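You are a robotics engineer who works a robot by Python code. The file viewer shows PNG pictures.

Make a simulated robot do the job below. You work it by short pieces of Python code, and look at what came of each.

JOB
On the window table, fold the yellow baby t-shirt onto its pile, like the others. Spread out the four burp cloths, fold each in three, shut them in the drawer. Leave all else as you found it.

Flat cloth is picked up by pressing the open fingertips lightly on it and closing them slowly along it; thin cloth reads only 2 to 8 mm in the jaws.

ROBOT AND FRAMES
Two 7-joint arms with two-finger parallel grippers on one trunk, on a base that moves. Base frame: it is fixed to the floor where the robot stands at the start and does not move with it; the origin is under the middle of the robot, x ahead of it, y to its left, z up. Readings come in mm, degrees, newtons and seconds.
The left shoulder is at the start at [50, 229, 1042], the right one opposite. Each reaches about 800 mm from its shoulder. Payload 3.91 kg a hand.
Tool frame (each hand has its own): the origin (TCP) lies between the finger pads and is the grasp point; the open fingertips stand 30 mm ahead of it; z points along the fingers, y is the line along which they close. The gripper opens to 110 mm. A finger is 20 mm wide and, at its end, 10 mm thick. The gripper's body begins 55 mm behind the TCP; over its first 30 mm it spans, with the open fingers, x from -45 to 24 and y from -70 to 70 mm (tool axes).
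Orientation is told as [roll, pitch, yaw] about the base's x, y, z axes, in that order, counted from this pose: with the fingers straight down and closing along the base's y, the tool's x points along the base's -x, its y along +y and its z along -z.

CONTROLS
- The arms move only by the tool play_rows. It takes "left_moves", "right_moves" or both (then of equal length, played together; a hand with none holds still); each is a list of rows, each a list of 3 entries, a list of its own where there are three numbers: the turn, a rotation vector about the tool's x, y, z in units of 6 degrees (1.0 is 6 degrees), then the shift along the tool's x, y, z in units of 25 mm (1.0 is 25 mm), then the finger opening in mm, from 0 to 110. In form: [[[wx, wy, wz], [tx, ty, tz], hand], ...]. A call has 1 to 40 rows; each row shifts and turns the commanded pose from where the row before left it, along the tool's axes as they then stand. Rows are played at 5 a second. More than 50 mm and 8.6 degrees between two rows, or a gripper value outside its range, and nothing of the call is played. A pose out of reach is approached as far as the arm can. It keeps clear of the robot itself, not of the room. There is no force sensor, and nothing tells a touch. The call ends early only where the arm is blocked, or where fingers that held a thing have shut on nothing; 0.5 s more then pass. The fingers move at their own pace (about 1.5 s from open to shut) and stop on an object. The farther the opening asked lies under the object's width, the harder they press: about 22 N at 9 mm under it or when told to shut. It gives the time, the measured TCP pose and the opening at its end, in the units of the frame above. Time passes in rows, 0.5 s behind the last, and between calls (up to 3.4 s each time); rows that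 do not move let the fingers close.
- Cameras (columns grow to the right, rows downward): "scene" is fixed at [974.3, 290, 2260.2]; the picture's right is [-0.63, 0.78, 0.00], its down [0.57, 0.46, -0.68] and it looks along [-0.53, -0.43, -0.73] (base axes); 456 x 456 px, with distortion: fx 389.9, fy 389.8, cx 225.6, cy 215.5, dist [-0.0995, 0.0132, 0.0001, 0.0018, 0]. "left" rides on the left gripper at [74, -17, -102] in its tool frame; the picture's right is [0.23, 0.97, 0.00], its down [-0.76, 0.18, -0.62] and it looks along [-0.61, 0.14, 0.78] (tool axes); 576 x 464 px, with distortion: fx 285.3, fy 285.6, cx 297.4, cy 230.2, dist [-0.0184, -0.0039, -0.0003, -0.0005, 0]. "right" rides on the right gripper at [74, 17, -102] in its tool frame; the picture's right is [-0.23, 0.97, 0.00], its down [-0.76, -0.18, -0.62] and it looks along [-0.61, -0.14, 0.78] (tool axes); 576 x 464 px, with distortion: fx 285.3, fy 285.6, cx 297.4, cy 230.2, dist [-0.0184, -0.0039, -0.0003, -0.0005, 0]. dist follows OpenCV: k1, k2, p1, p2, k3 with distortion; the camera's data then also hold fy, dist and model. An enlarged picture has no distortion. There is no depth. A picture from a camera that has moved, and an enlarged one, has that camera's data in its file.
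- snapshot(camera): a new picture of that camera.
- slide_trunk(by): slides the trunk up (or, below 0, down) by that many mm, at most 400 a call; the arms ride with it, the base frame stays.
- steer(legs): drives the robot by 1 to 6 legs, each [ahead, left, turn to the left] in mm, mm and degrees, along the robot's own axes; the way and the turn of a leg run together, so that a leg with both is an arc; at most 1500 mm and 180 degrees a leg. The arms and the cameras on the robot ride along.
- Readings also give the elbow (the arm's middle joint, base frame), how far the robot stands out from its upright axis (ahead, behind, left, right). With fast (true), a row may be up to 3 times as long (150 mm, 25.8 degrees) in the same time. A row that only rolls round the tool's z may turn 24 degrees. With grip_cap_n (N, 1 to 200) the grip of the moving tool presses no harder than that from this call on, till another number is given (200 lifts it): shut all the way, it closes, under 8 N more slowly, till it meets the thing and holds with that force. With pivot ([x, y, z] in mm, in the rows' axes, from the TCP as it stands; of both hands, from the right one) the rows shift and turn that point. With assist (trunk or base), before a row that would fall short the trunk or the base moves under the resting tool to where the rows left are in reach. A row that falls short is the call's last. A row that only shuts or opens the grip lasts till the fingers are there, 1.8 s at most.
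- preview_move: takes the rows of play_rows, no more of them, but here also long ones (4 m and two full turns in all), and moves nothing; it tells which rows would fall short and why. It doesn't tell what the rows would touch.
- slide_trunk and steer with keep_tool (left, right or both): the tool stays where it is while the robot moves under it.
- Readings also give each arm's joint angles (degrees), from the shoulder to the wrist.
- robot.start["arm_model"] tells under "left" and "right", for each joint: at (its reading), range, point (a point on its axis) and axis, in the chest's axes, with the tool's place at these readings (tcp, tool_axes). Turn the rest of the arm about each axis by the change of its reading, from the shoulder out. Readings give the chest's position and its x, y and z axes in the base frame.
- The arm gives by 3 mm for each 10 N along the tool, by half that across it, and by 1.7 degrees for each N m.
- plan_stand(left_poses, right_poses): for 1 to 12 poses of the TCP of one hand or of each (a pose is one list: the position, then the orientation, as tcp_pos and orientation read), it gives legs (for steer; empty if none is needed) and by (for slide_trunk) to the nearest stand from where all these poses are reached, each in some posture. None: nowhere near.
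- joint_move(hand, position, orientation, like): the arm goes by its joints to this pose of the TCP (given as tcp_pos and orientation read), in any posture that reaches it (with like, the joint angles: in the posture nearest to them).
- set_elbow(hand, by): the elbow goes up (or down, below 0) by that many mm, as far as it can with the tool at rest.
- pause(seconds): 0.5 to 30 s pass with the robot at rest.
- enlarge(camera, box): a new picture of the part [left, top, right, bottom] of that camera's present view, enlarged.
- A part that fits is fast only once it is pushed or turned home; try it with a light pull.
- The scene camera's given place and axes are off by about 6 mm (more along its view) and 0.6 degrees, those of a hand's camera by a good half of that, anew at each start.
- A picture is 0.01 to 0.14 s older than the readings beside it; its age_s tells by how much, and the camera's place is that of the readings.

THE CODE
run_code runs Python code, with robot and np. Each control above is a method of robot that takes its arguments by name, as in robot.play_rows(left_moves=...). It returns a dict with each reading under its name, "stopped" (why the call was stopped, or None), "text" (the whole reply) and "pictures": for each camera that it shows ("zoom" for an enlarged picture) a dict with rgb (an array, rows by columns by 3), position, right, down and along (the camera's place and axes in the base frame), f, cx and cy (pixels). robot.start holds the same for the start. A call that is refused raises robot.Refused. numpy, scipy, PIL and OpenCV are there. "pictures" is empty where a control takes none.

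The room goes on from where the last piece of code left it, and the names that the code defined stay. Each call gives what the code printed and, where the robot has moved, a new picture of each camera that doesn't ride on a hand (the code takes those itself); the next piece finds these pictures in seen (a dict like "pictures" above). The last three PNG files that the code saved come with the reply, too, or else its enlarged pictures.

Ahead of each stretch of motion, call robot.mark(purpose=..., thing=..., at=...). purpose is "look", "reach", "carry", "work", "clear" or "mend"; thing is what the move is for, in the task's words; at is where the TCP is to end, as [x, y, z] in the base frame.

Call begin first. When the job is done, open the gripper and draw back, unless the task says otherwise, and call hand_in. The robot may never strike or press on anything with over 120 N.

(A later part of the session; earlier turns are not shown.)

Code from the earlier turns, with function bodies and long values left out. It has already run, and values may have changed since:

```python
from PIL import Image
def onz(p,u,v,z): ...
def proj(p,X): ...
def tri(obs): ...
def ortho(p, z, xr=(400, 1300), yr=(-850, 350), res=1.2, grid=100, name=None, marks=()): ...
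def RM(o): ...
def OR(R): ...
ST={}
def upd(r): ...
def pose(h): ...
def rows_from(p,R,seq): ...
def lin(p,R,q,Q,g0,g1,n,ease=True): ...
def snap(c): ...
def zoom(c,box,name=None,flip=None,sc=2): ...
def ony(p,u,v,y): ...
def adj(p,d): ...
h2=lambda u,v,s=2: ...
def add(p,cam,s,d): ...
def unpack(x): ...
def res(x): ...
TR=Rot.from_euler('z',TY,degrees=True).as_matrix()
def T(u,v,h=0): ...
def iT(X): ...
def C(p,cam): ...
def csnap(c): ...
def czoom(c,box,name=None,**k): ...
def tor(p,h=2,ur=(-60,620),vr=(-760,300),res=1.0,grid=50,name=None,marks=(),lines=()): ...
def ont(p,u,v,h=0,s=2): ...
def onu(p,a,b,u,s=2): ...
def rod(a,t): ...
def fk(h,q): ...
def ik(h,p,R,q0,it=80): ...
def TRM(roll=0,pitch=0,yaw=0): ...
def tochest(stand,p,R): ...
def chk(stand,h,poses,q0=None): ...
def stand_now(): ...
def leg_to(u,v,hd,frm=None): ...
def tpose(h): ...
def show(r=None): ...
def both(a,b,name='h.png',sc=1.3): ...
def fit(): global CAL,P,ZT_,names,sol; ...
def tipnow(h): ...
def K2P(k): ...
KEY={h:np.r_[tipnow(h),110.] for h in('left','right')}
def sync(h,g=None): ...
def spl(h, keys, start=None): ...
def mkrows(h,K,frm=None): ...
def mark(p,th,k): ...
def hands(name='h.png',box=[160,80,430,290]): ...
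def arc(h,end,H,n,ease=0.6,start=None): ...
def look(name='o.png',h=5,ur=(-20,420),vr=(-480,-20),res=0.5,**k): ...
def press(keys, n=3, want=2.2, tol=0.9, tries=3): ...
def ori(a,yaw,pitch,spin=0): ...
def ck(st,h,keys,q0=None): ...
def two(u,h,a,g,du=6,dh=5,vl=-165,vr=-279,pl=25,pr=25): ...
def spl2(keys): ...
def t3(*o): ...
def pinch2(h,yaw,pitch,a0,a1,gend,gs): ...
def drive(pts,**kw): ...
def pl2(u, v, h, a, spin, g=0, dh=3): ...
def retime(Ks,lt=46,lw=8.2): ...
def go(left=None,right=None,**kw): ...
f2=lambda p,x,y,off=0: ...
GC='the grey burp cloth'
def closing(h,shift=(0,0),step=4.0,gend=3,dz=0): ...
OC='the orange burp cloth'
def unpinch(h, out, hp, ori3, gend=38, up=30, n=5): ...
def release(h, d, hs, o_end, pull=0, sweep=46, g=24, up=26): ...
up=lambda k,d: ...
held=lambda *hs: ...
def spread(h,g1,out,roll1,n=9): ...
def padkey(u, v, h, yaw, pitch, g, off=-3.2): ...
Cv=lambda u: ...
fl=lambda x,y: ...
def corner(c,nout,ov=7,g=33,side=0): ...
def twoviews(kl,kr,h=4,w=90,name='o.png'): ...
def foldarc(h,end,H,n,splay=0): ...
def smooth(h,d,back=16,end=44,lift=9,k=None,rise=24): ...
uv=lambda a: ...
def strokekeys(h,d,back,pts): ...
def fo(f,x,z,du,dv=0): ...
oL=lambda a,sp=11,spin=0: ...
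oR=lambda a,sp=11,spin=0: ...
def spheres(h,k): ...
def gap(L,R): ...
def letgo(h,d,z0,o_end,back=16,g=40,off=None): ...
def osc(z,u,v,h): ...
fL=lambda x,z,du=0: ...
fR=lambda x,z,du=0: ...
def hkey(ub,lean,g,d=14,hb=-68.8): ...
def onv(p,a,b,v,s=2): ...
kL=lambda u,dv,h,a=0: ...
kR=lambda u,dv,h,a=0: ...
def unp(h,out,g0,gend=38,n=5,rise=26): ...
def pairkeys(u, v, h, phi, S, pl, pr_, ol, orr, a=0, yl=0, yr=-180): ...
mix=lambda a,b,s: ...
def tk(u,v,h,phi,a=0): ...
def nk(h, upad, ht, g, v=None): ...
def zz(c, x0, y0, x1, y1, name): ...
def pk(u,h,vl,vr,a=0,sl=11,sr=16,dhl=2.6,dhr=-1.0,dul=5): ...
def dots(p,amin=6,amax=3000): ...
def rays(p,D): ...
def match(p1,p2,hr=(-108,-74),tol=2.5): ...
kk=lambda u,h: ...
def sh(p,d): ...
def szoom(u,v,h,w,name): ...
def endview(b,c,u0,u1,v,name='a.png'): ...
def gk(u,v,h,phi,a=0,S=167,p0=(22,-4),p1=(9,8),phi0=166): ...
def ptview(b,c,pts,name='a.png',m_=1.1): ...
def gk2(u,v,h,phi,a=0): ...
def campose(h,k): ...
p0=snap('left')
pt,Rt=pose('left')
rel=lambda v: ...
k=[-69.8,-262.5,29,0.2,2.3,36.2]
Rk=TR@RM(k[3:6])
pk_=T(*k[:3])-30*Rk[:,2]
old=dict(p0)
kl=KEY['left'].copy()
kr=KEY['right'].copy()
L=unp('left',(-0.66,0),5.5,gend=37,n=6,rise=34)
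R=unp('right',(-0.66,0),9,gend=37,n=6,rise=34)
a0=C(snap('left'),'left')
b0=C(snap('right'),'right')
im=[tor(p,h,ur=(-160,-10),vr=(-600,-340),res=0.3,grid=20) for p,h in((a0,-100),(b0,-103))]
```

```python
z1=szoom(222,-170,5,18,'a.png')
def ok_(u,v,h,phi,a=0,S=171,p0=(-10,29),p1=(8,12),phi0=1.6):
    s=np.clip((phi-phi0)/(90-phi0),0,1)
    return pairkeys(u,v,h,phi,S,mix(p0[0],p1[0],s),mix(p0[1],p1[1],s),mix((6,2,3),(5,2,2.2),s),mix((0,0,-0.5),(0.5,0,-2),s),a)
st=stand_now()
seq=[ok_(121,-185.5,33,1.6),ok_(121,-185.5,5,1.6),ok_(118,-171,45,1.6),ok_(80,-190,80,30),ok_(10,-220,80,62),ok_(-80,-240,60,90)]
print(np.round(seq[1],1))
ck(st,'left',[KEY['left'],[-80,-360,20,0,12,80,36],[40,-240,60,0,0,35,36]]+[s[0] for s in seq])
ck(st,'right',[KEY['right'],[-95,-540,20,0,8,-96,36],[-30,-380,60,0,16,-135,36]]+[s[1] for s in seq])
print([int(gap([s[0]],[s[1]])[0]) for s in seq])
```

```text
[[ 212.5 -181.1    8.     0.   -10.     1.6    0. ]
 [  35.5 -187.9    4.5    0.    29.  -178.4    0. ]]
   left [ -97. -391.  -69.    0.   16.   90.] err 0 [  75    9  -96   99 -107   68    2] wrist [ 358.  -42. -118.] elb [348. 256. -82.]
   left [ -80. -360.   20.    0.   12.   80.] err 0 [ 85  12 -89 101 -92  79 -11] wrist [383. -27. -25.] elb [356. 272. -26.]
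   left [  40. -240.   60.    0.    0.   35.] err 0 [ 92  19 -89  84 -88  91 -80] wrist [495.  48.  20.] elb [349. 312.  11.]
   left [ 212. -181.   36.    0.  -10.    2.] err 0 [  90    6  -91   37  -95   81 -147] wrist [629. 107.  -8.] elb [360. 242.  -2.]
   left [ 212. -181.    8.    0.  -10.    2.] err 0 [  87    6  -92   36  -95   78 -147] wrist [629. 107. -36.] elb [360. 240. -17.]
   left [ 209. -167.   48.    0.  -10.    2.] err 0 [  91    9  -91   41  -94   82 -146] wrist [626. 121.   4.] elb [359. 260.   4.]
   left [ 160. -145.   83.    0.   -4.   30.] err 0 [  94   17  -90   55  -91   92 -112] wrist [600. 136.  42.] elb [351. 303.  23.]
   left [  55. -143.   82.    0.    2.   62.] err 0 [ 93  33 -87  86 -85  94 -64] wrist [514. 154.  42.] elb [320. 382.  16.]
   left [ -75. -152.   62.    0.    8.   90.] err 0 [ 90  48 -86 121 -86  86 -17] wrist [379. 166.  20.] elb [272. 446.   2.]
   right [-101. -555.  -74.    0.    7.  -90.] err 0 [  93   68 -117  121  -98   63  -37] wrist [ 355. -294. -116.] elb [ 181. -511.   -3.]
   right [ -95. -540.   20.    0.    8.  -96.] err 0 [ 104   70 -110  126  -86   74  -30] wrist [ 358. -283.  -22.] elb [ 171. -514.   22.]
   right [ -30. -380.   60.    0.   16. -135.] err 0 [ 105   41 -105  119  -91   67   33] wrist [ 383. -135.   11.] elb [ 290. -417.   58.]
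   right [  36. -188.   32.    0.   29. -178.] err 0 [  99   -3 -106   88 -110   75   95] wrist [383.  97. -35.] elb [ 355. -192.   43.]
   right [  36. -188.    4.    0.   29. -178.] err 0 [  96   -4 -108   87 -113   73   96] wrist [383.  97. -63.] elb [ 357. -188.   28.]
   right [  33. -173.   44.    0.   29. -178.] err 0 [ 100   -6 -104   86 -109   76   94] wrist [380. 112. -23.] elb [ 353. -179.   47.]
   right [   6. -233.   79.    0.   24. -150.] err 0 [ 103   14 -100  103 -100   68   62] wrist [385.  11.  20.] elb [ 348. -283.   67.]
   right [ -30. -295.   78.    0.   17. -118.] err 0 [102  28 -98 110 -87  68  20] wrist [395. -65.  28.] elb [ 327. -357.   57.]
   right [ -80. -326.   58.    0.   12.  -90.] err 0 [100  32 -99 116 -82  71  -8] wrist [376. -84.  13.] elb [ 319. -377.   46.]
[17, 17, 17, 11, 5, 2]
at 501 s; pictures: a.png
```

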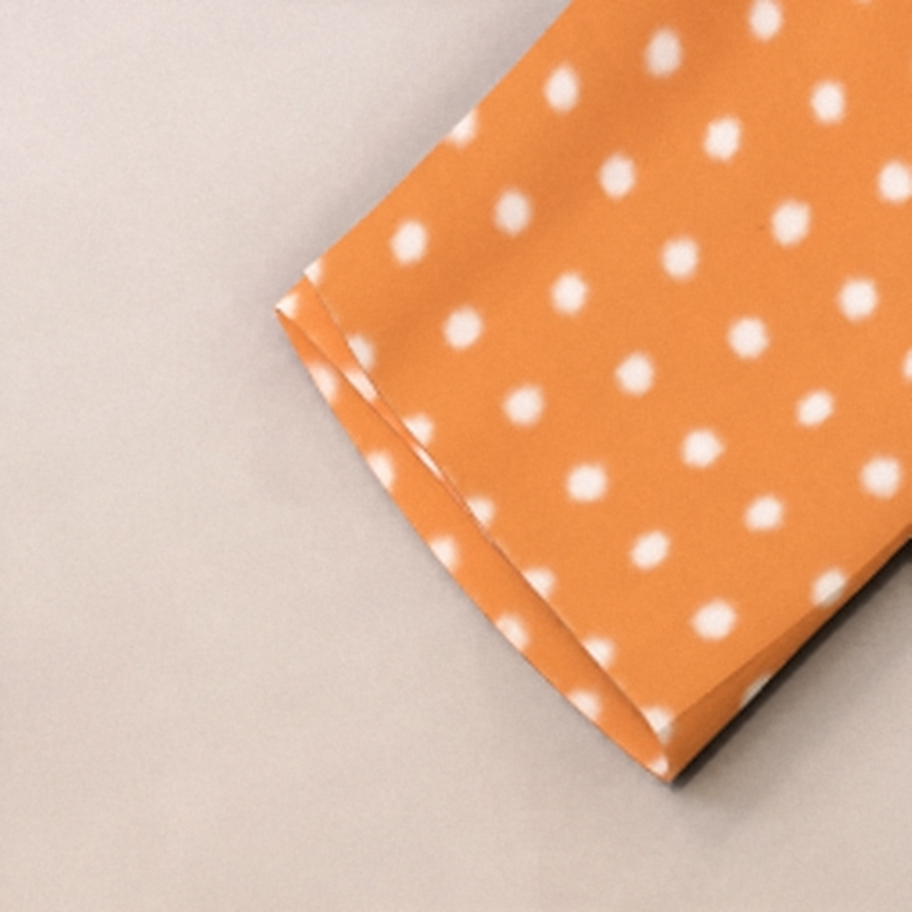

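```python
kl,kr=ok_(120,-185.5,5,1.6,S=168,p0=(-10,25));kl[6]=kr[6]=36;print(np.round([kl,kr],1))
L=spl('left',[(3,[-88,-378,8,0,14,84,36]),(6,[30,-255,60,0,3,44,36]),(7,[205,-184,50,0,-9,4,36]),(3,up(kl,28))])
R=spl('right',[(3,[-99,-548,4,0,8,-94,36]),(7,[-45,-420,58,0,14,-130,36]),(9,up(kr,28))])
print(gap(L,R))
mark('reach',OC,kl)
if gap(L,R).min()>-5:
    r=go(left=L,right=R)
    twoviews(kl,kr,h=6,w=60)
    a=zz('left',130,190,430,430,'a.png');b=zz('right',130,190,430,430,'b.png')
```

```text
[[ 210.  -181.2    8.     0.   -10.     1.6   36. ]
 [  36.  -187.8    4.5    0.    25.  -178.4   36. ]]
[ 3  4  5  8 13 20 27 32 34 35 36 36 34 31 26 15  6  4  5]
left 19 rows, max step 35.2 8.2
right 19 rows, max step 37.1 7.3
left tip [ 211.1 -181.4   34.6   -0.1   -9.9    1.6] err [ 1.1 -0.3 -1.4 -0.1  0.1 -0. ] g 36.7
right tip [  36.  -187.7   32.1    0.1   25.1 -178.3] err [ 0.   0.1 -0.4  0.1  0.1  0.1] g 37.2
at 505 s; pictures: scene, o.png, a.png, b.png
```

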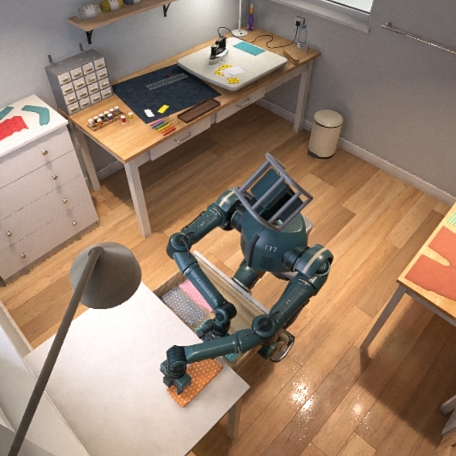

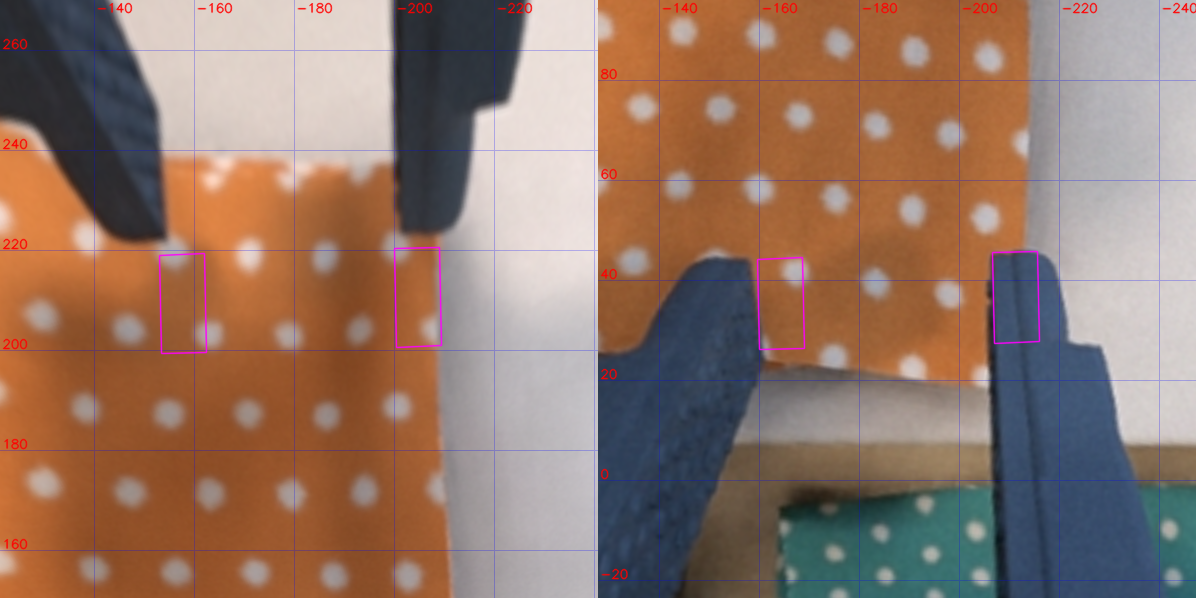

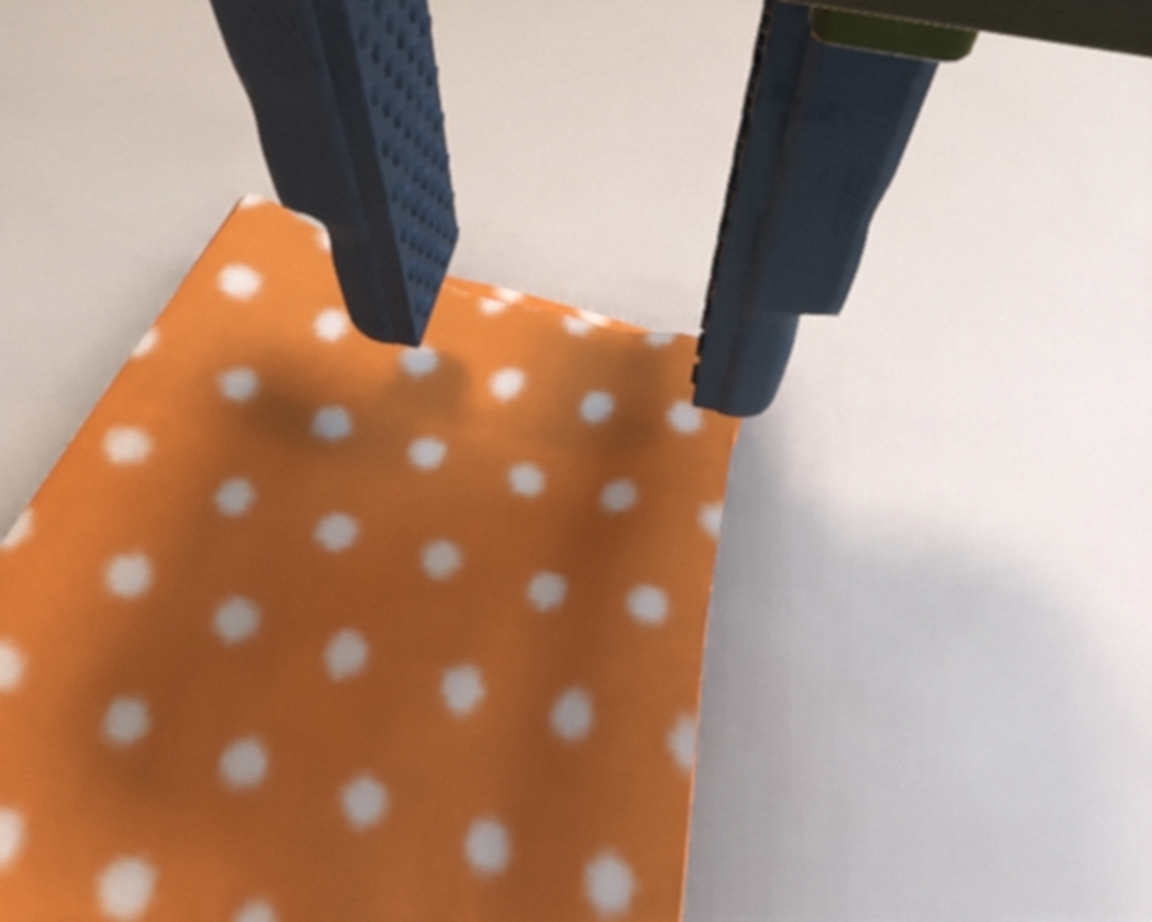

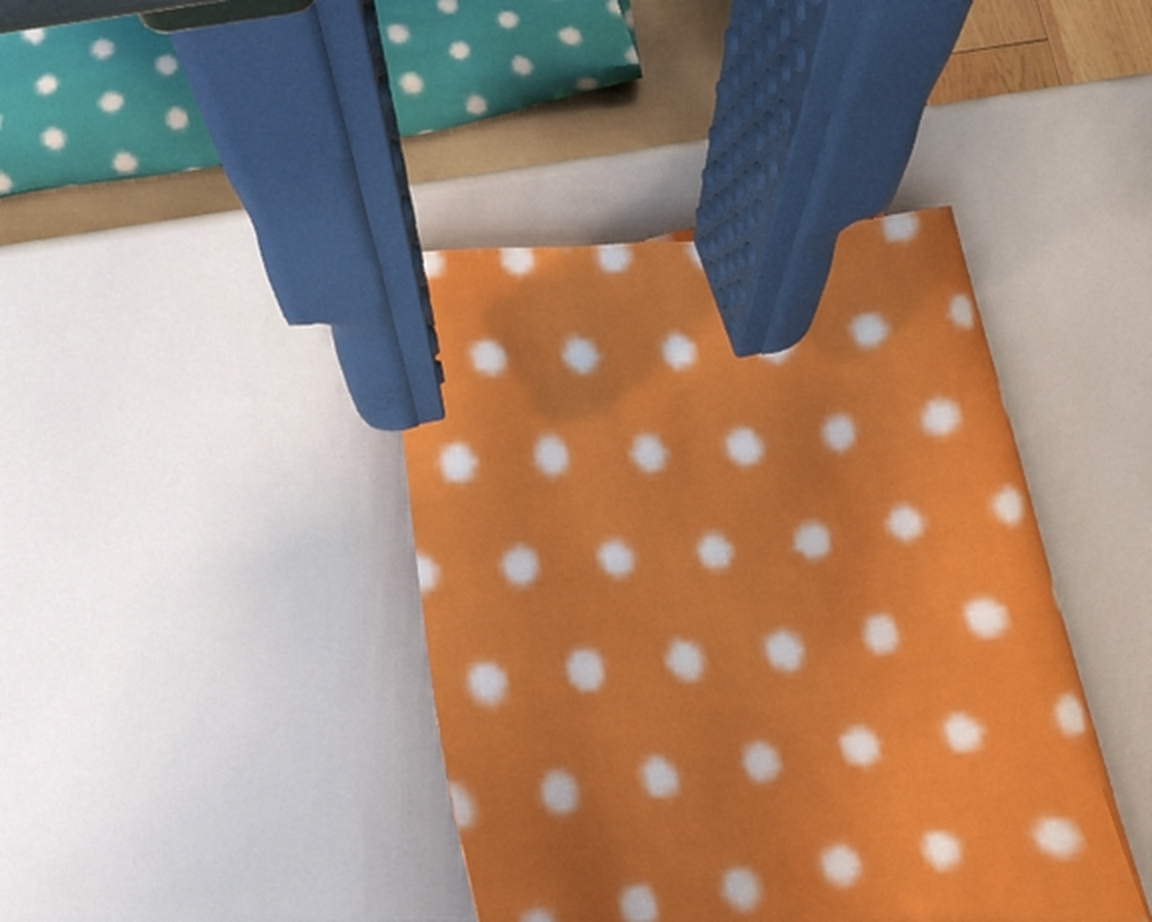

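```python
kl=[211.5,-179.2,6.0,0,-10,1.6,36];kr=[39,-183,2.0,0,25,-178.4,36]
mark('reach',OC,kl)
r=press(dict(left=kl,right=kr),n=4,want=2.4)
a=zz('left',160,200,400,390,'a.png');b=zz('right',160,200,400,390,'b.png')
```

```text
left tip [ 212.5 -179.4    8.7   -0.2  -10.1    1.7] err [ 1.  -0.2  2.7 -0.2 -0.1  0.1] g 36.7
right tip [  39.5 -182.5    3.8   -0.1   25.3 -178.2] err [ 0.5  0.5  1.8 -0.1  0.3  0.2] g 34.3
at 506 s; pictures: scene, a.png, b.png
```

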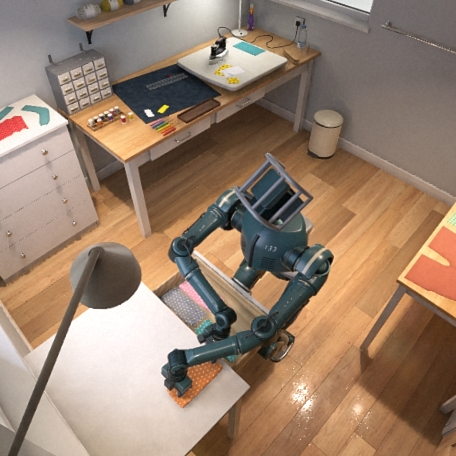

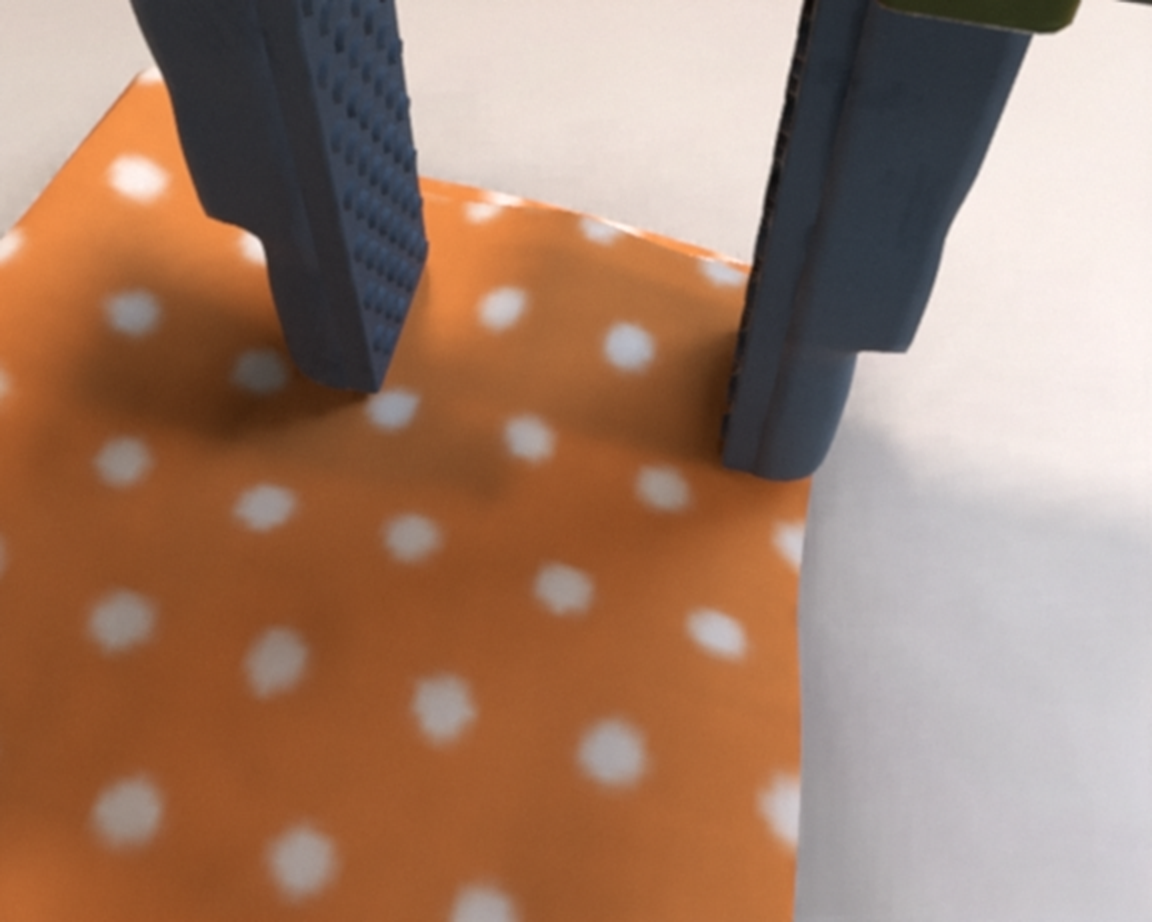

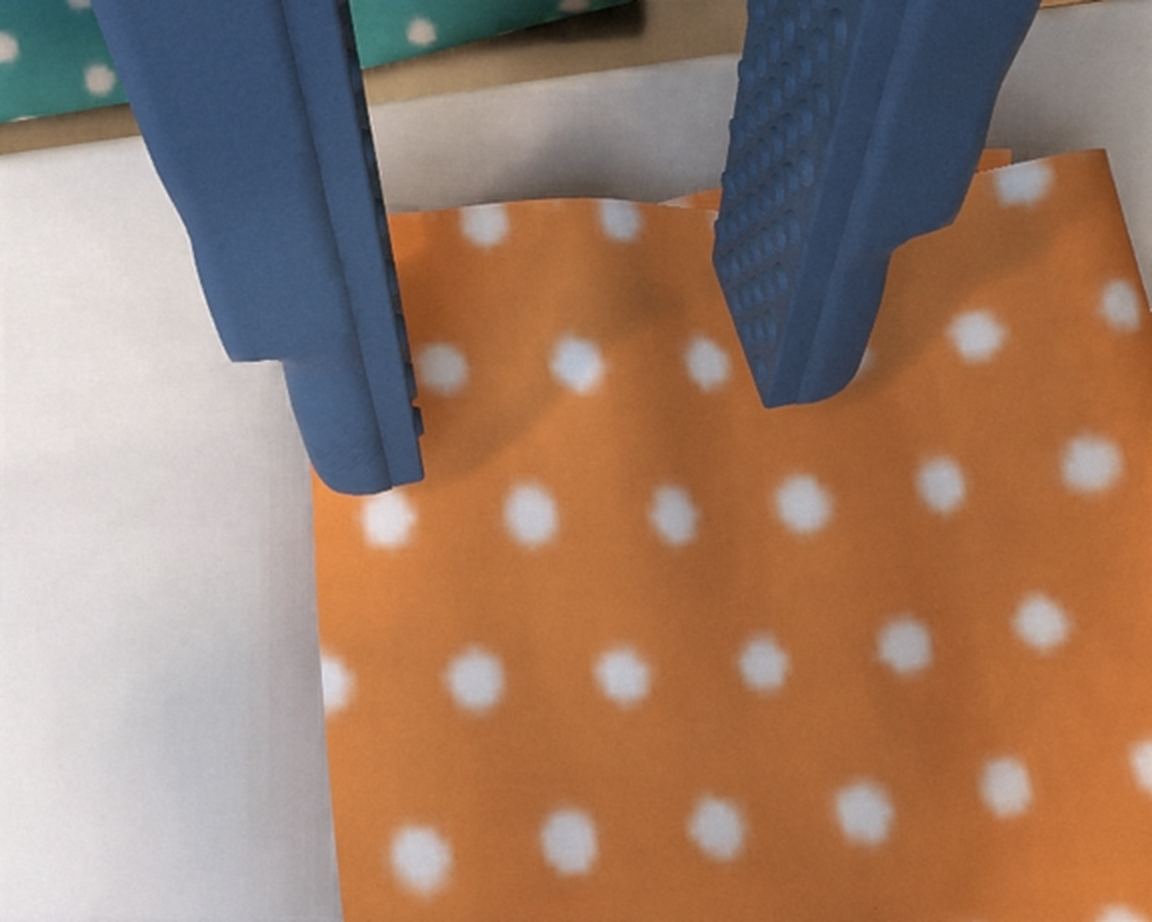

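```python
def ok2(u,v,h,phi,a=0):
    s=np.clip((phi-1.3)/88.7,0,1)
    return pairkeys(u,v,h,phi,166,mix(-10,7,s),mix(25,13,s),mix((6,2,3.7),(5,2,2.0),s),mix((0,0,-1.2),(0.5,0,-1.2),s),a)
sh_=(-0.4,14.5)
print(np.round(ok2(122,-167.5,4,0.7),1),KEY['left'][:2]+sh_,KEY['right'][:2]+sh_)
path=[(3,120,-168,44,2,0),(4,84,-186,78,30,0),(4,15,-216,80,62,0),(5,-70,-240,66,90,0)]
keys=[(p[0],ok2(*p[1:])) for p in path]
r=go(left=closing('left',shift=sh_,gend=7),right=closing('right',shift=sh_,gend=7),quiet=True)
K=spl2(keys);print(gap(K['left'],K['right']))
if min(ST['left_grip_width'],ST['right_grip_width'])>3.5:
    mark('carry',OC,ok2(-196,-240,-104,90)[0])
    r=go(**K)
    if r and min(ST['left_grip_width'],ST['right_grip_width'])>3:
        r=drive([(-565,-286,0)]);print(r.get('stopped'),KEY)
a0=C(snap('left'),'left');b0=C(snap('right'),'right');both(a0,b0,'h.png',1.5)
z=look('o.png',-103,ur=(-340,20),vr=(-620,-80),res=0.5)
```

```text
[[ 211.  -164.5    7.7    0.   -10.     0.7    0. ]
 [  39.  -168.5    2.8    0.    25.  -179.3    0. ]] [ 211.1 -164.7] [  38.6 -168.5]
left tip [ 211.5 -165.5    9.    -0.1  -10.     1.5] err [ 0.4 -0.8  3.  -0.1  0.  -0.1] g 9.1
right tip [  39.7 -168.2    4.1    0.1   25.2 -178.2] err [1.1 0.3 2.1 0.1 0.2 0.2] g 9.4
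[ 3  2  2  0 -2 -2 -1 -2 -4 -4 -3 -3 -4 -4 -3 -3]
left 17 rows, max step 31.5 7.8
right 17 rows, max step 19.1 7.8
left tip [ -64.2 -154.1   66.9   -0.1    7.2   90.1] err [ 0.8  0.9 -1.1 -0.1  0.2  0.1] g 9.1
right tip [ -68.3 -322.4   64.7   -0.4   13.   -90.1] err [ 1.2  0.6 -0.1 -0.4  0.  -0.1] g 4.8
left [-174.9 -149.    96.8] [-0.   7.1 90.1] g 9.1 j [ 91  47 -86 118 -85  87 -18] el [-286.  153.  265.]
right [-179.  -327.9   94.1] [  0.1  13.  -90. ] g 4.8 j [ 99  32 -97 114 -82  72  -9] el [-246. -663.  303.]
stand [-565.1 -286.5   -0.  1042. ] t 515.5
None {'left': array([-174.9, -152.8,   67. ,   -0. ,    7.1,   90.1,    0. ]), 'right': array([-178.9, -321.1,   64.9,    0.1,   13. ,  -90. ,    0. ])}
at 516 s; pictures: scene, h.png, o.png
```

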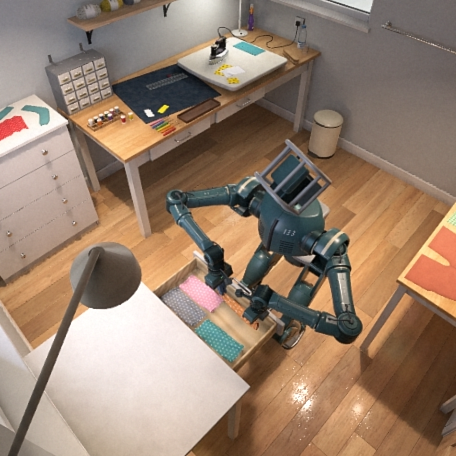

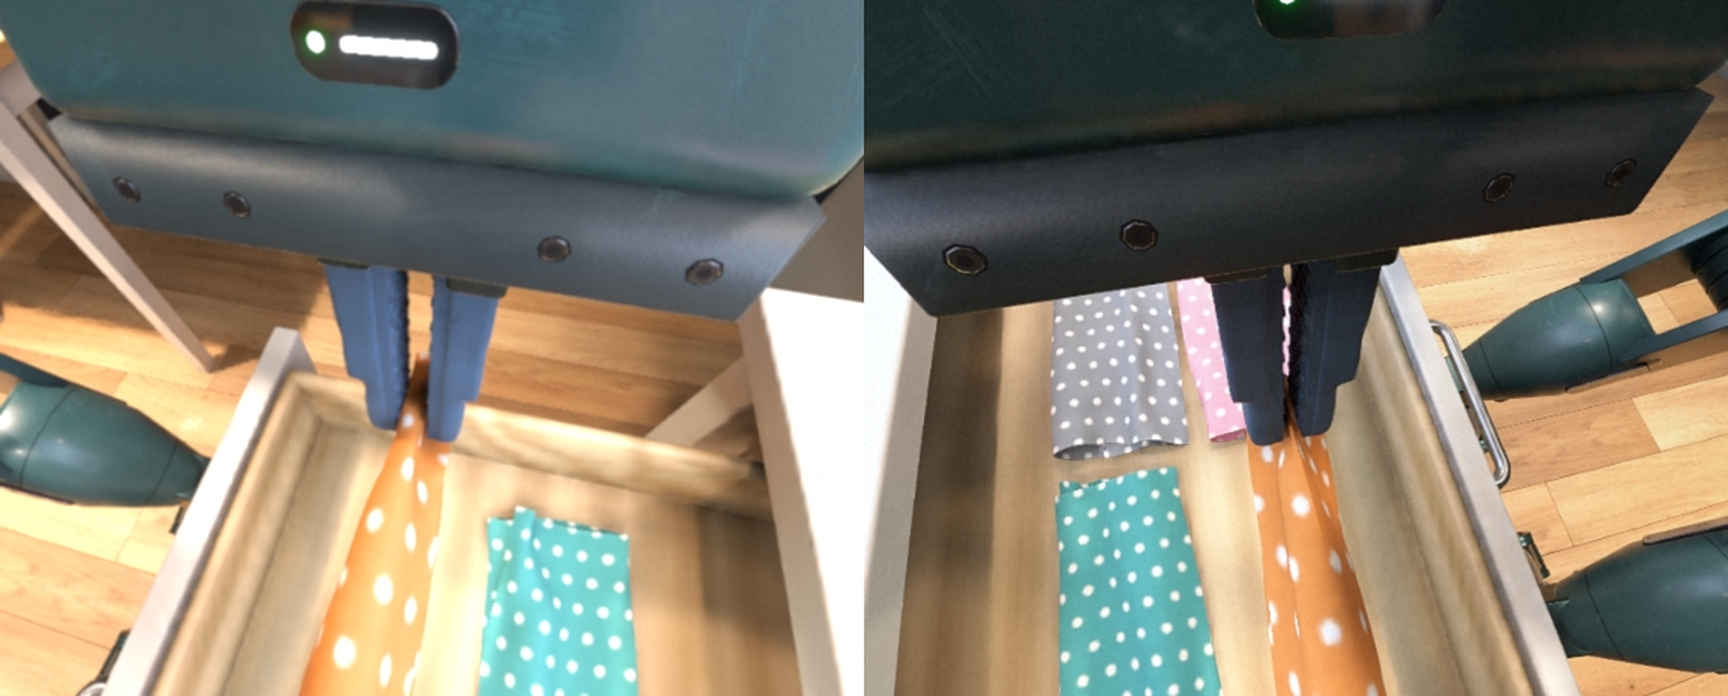

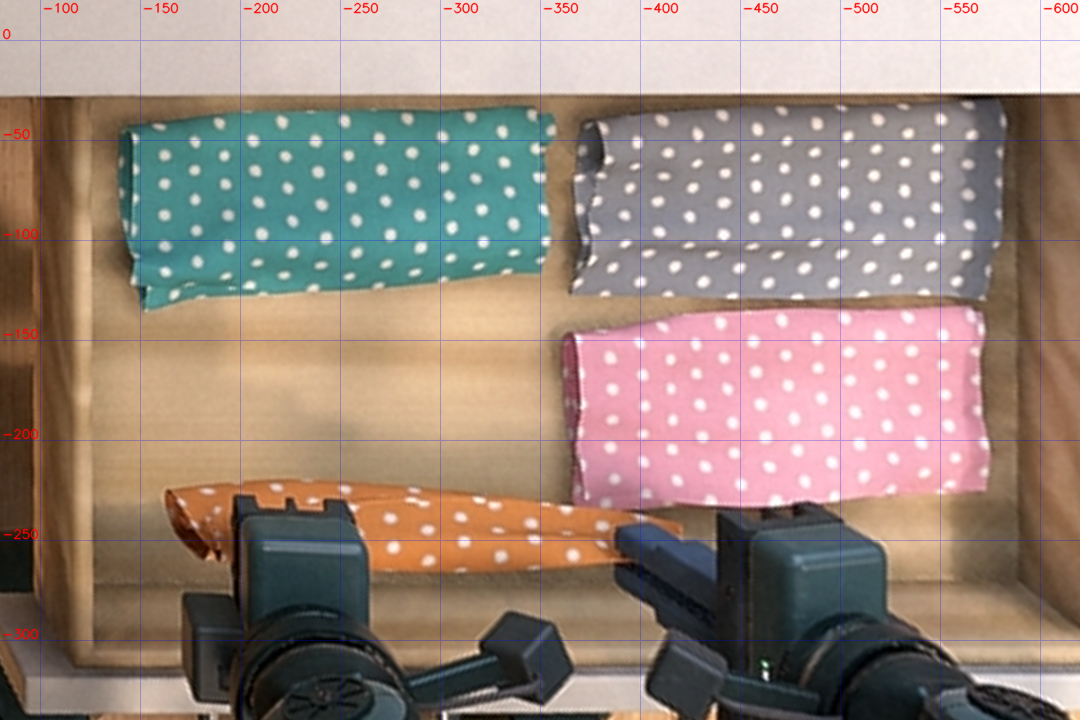

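```python
z1=szoom(-180,-240,35,36,'a.png');b=zz('right',200,220,380,380,'b.png')
```

```text
at 516 s; pictures: a.png, b.png
```

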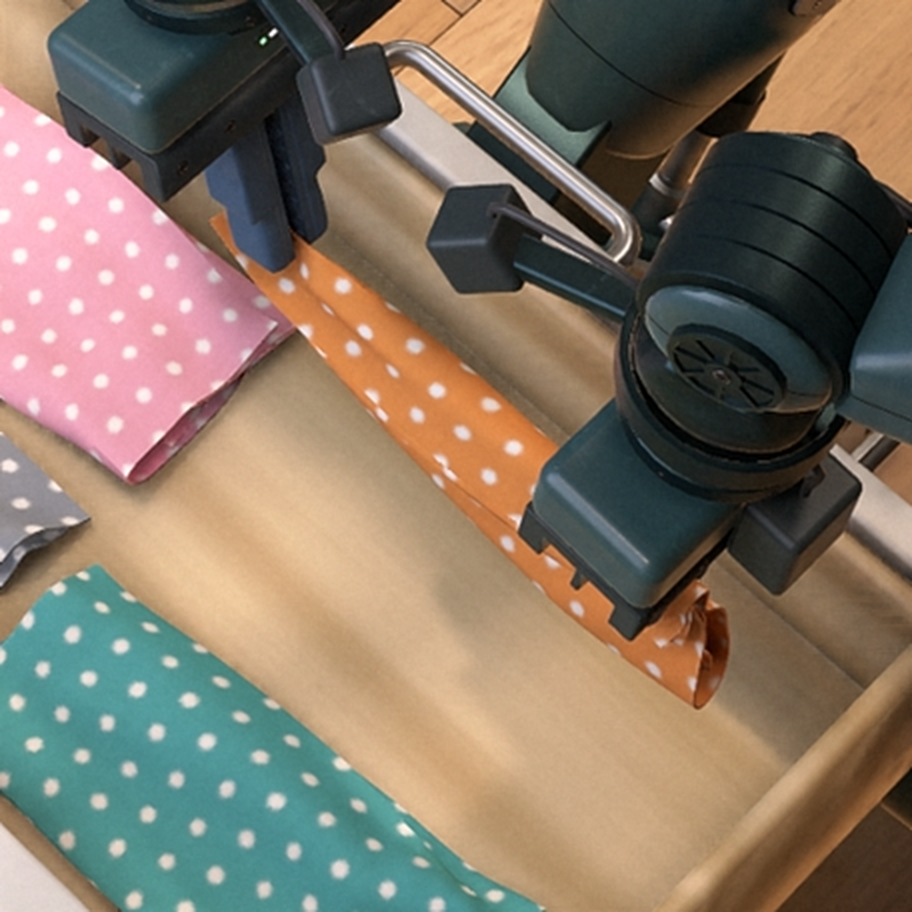

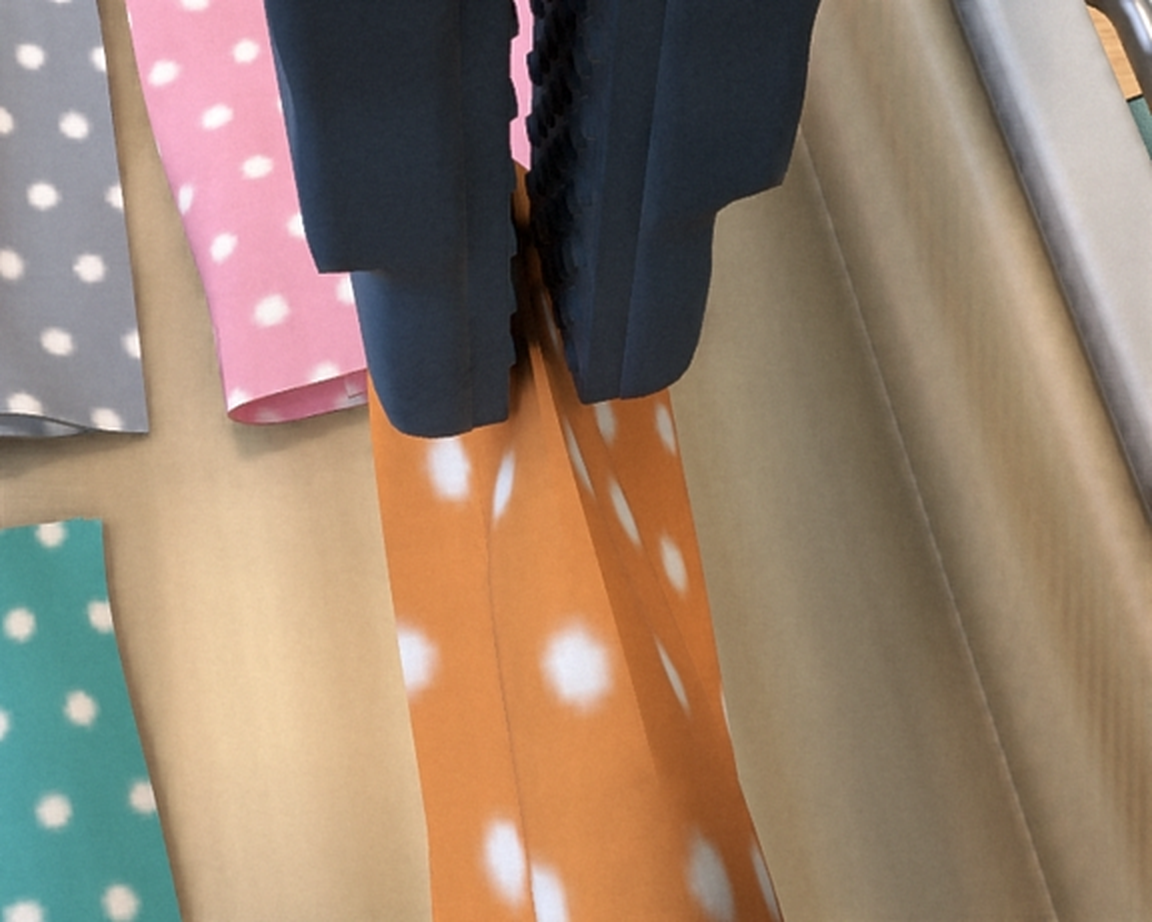

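```python
path=[(4,-222,-239,10,90,0),(3,-246,-239,-42,90,0),(2,-236,-239,-57,90,0),(2,-213,-239,-68,90,0),(3,-186,-239,-85,90,0),(1,-183,-239,-92,90,0),(2,-186,-239,-101,90,0)]
keys=[(p[0],ok2(*p[1:])) for p in path]
K=spl2(keys);print(gap(K['left'],K['right']))
mark('carry',OC,K['left'][-1])
r=go(**K)
a=zz('left',130,200,400,410,'a.png');b=zz('right',160,200,430,410,'b.png')
z=look('o.png',-103,ur=(-300,20),vr=(-620,-80),res=0.5)
```

```text
[-2 -2 -2 -3 -3 -3 -3 -3 -3 -3 -3 -3 -3 -3 -3 -3 -3]
left 17 rows, max step 22.7 0.0
right 17 rows, max step 23.1 0.0
left tip [-181.7 -154.3  -99.    -0.1    7.2   90.2] err [-0.7 -0.3  0.  -0.1  0.2  0.2] g 9.1
right tip [-186.  -321.7 -102.1    0.2   13.1  -89.9] err [-0.5  0.3  0.1  0.2  0.1  0.1] g 4.8
at 520 s; pictures: scene, a.png, b.png, o.png
```

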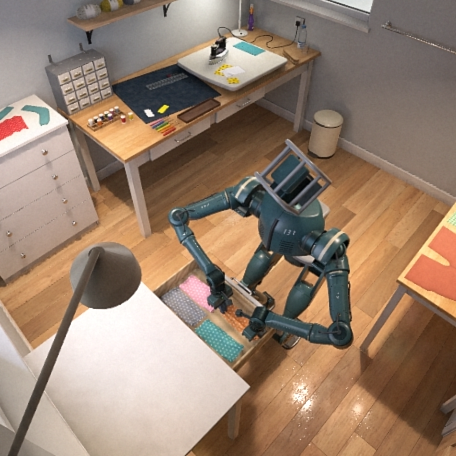

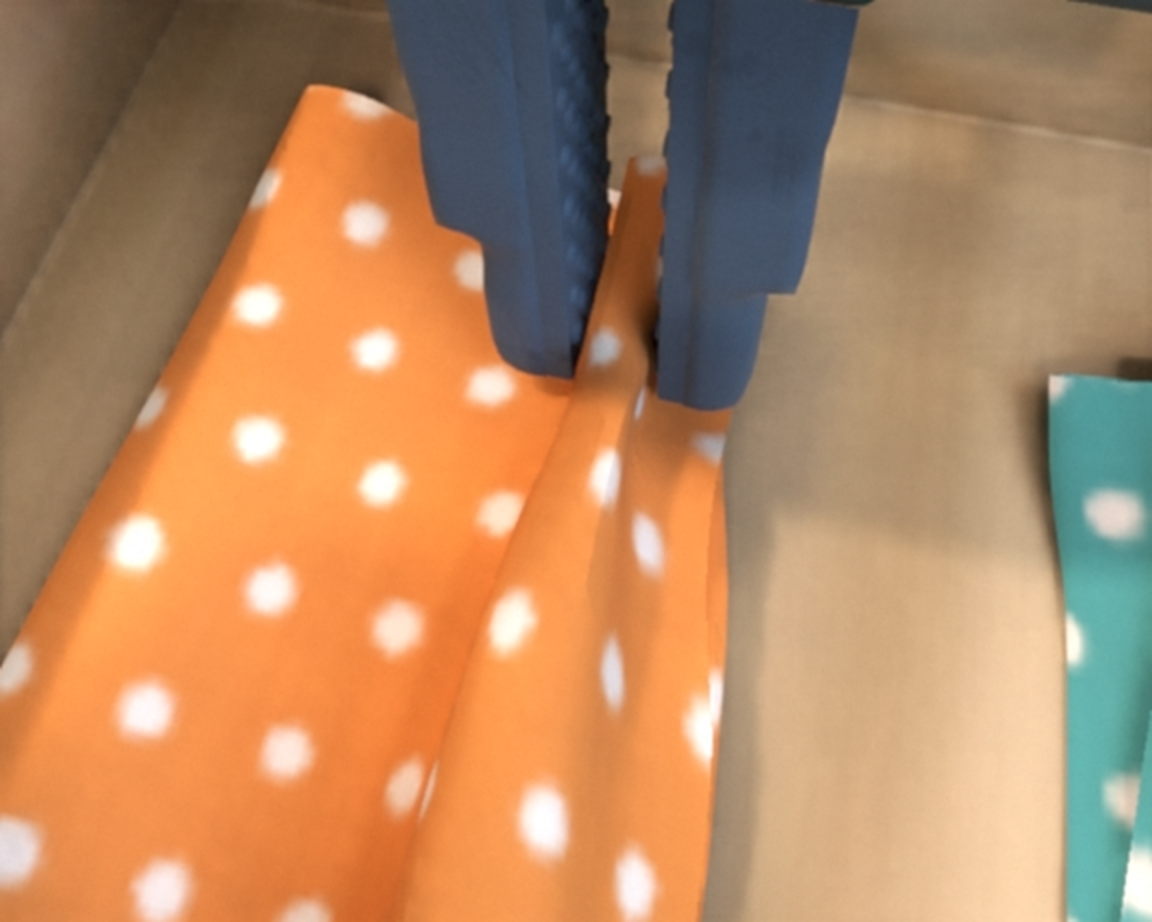

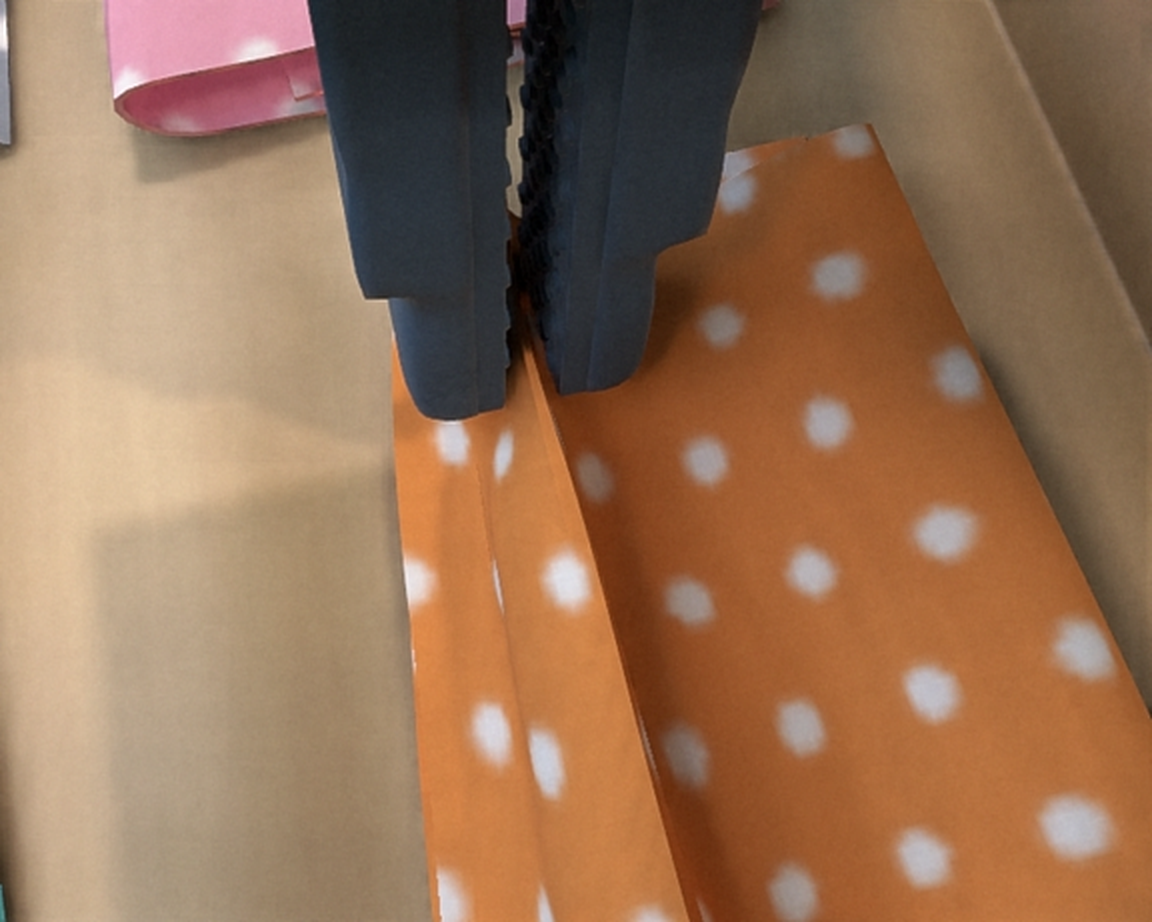

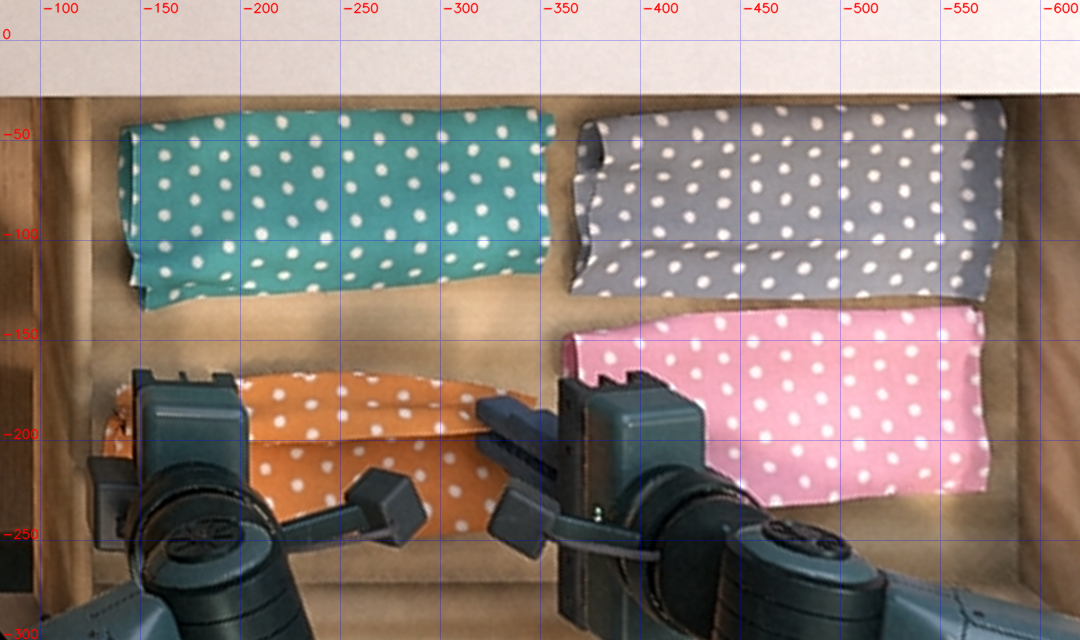

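```python
kl=KEY['left'].copy();kr=KEY['right'].copy();kl[2]=-105.6;kr[2]=-108.3
mark('carry',OC,kr)
r=press(dict(left=kl,right=kr),n=2,want=2.0)
L=unp('left',(1,0),9,gend=38,n=6,rise=40);R=unp('right',(1,0),5,gend=36,n=6,rise=40)
L[1:8,2]-=np.linspace(0,1.0,7);R[1:8,2]-=np.linspace(0,0.8,7)
mark('clear',OC,R[-1])
r=go(left=L,right=R)
a0=C(snap('left'),'left');b0=C(snap('right'),'right');both(a0,b0,'h.png',1.5)
z=look('o.png',-103,ur=(-300,20),vr=(-620,-80),res=0.5)
im=[tor(p,h,ur=(-270,-110),vr=(-380,-100),res=0.3,grid=20) for p,h in((a0,-100),(b0,-103))]
Image.fromarray(np.vstack(im)).save('b.png')
```

```text
left tip [-181.2 -154.3 -103.5   -0.2    7.2   90.2] err [-0.2 -0.3  2.1 -0.2  0.2  0.2] g 9.1
right tip [-186.  -320.4 -104.5    0.3   13.4  -89.8] err [-0.5  1.6  3.8  0.3  0.4  0.2] g 5.0
left 10 rows, max step 28.0 0
right 10 rows, max step 28.0 0
left tip [-167.3 -153.9  -65.7    0.1    7.1   90.1] err [-0.8  0.1 -0.1  0.1  0.1  0.1] g 38.4
right tip [-170.8 -322.   -68.    -0.1   13.   -89.8] err [-0.8 -0.   0.3 -0.1  0.   0.2] g 35.8
at 523 s; pictures: scene, h.png, o.png, b.png
```

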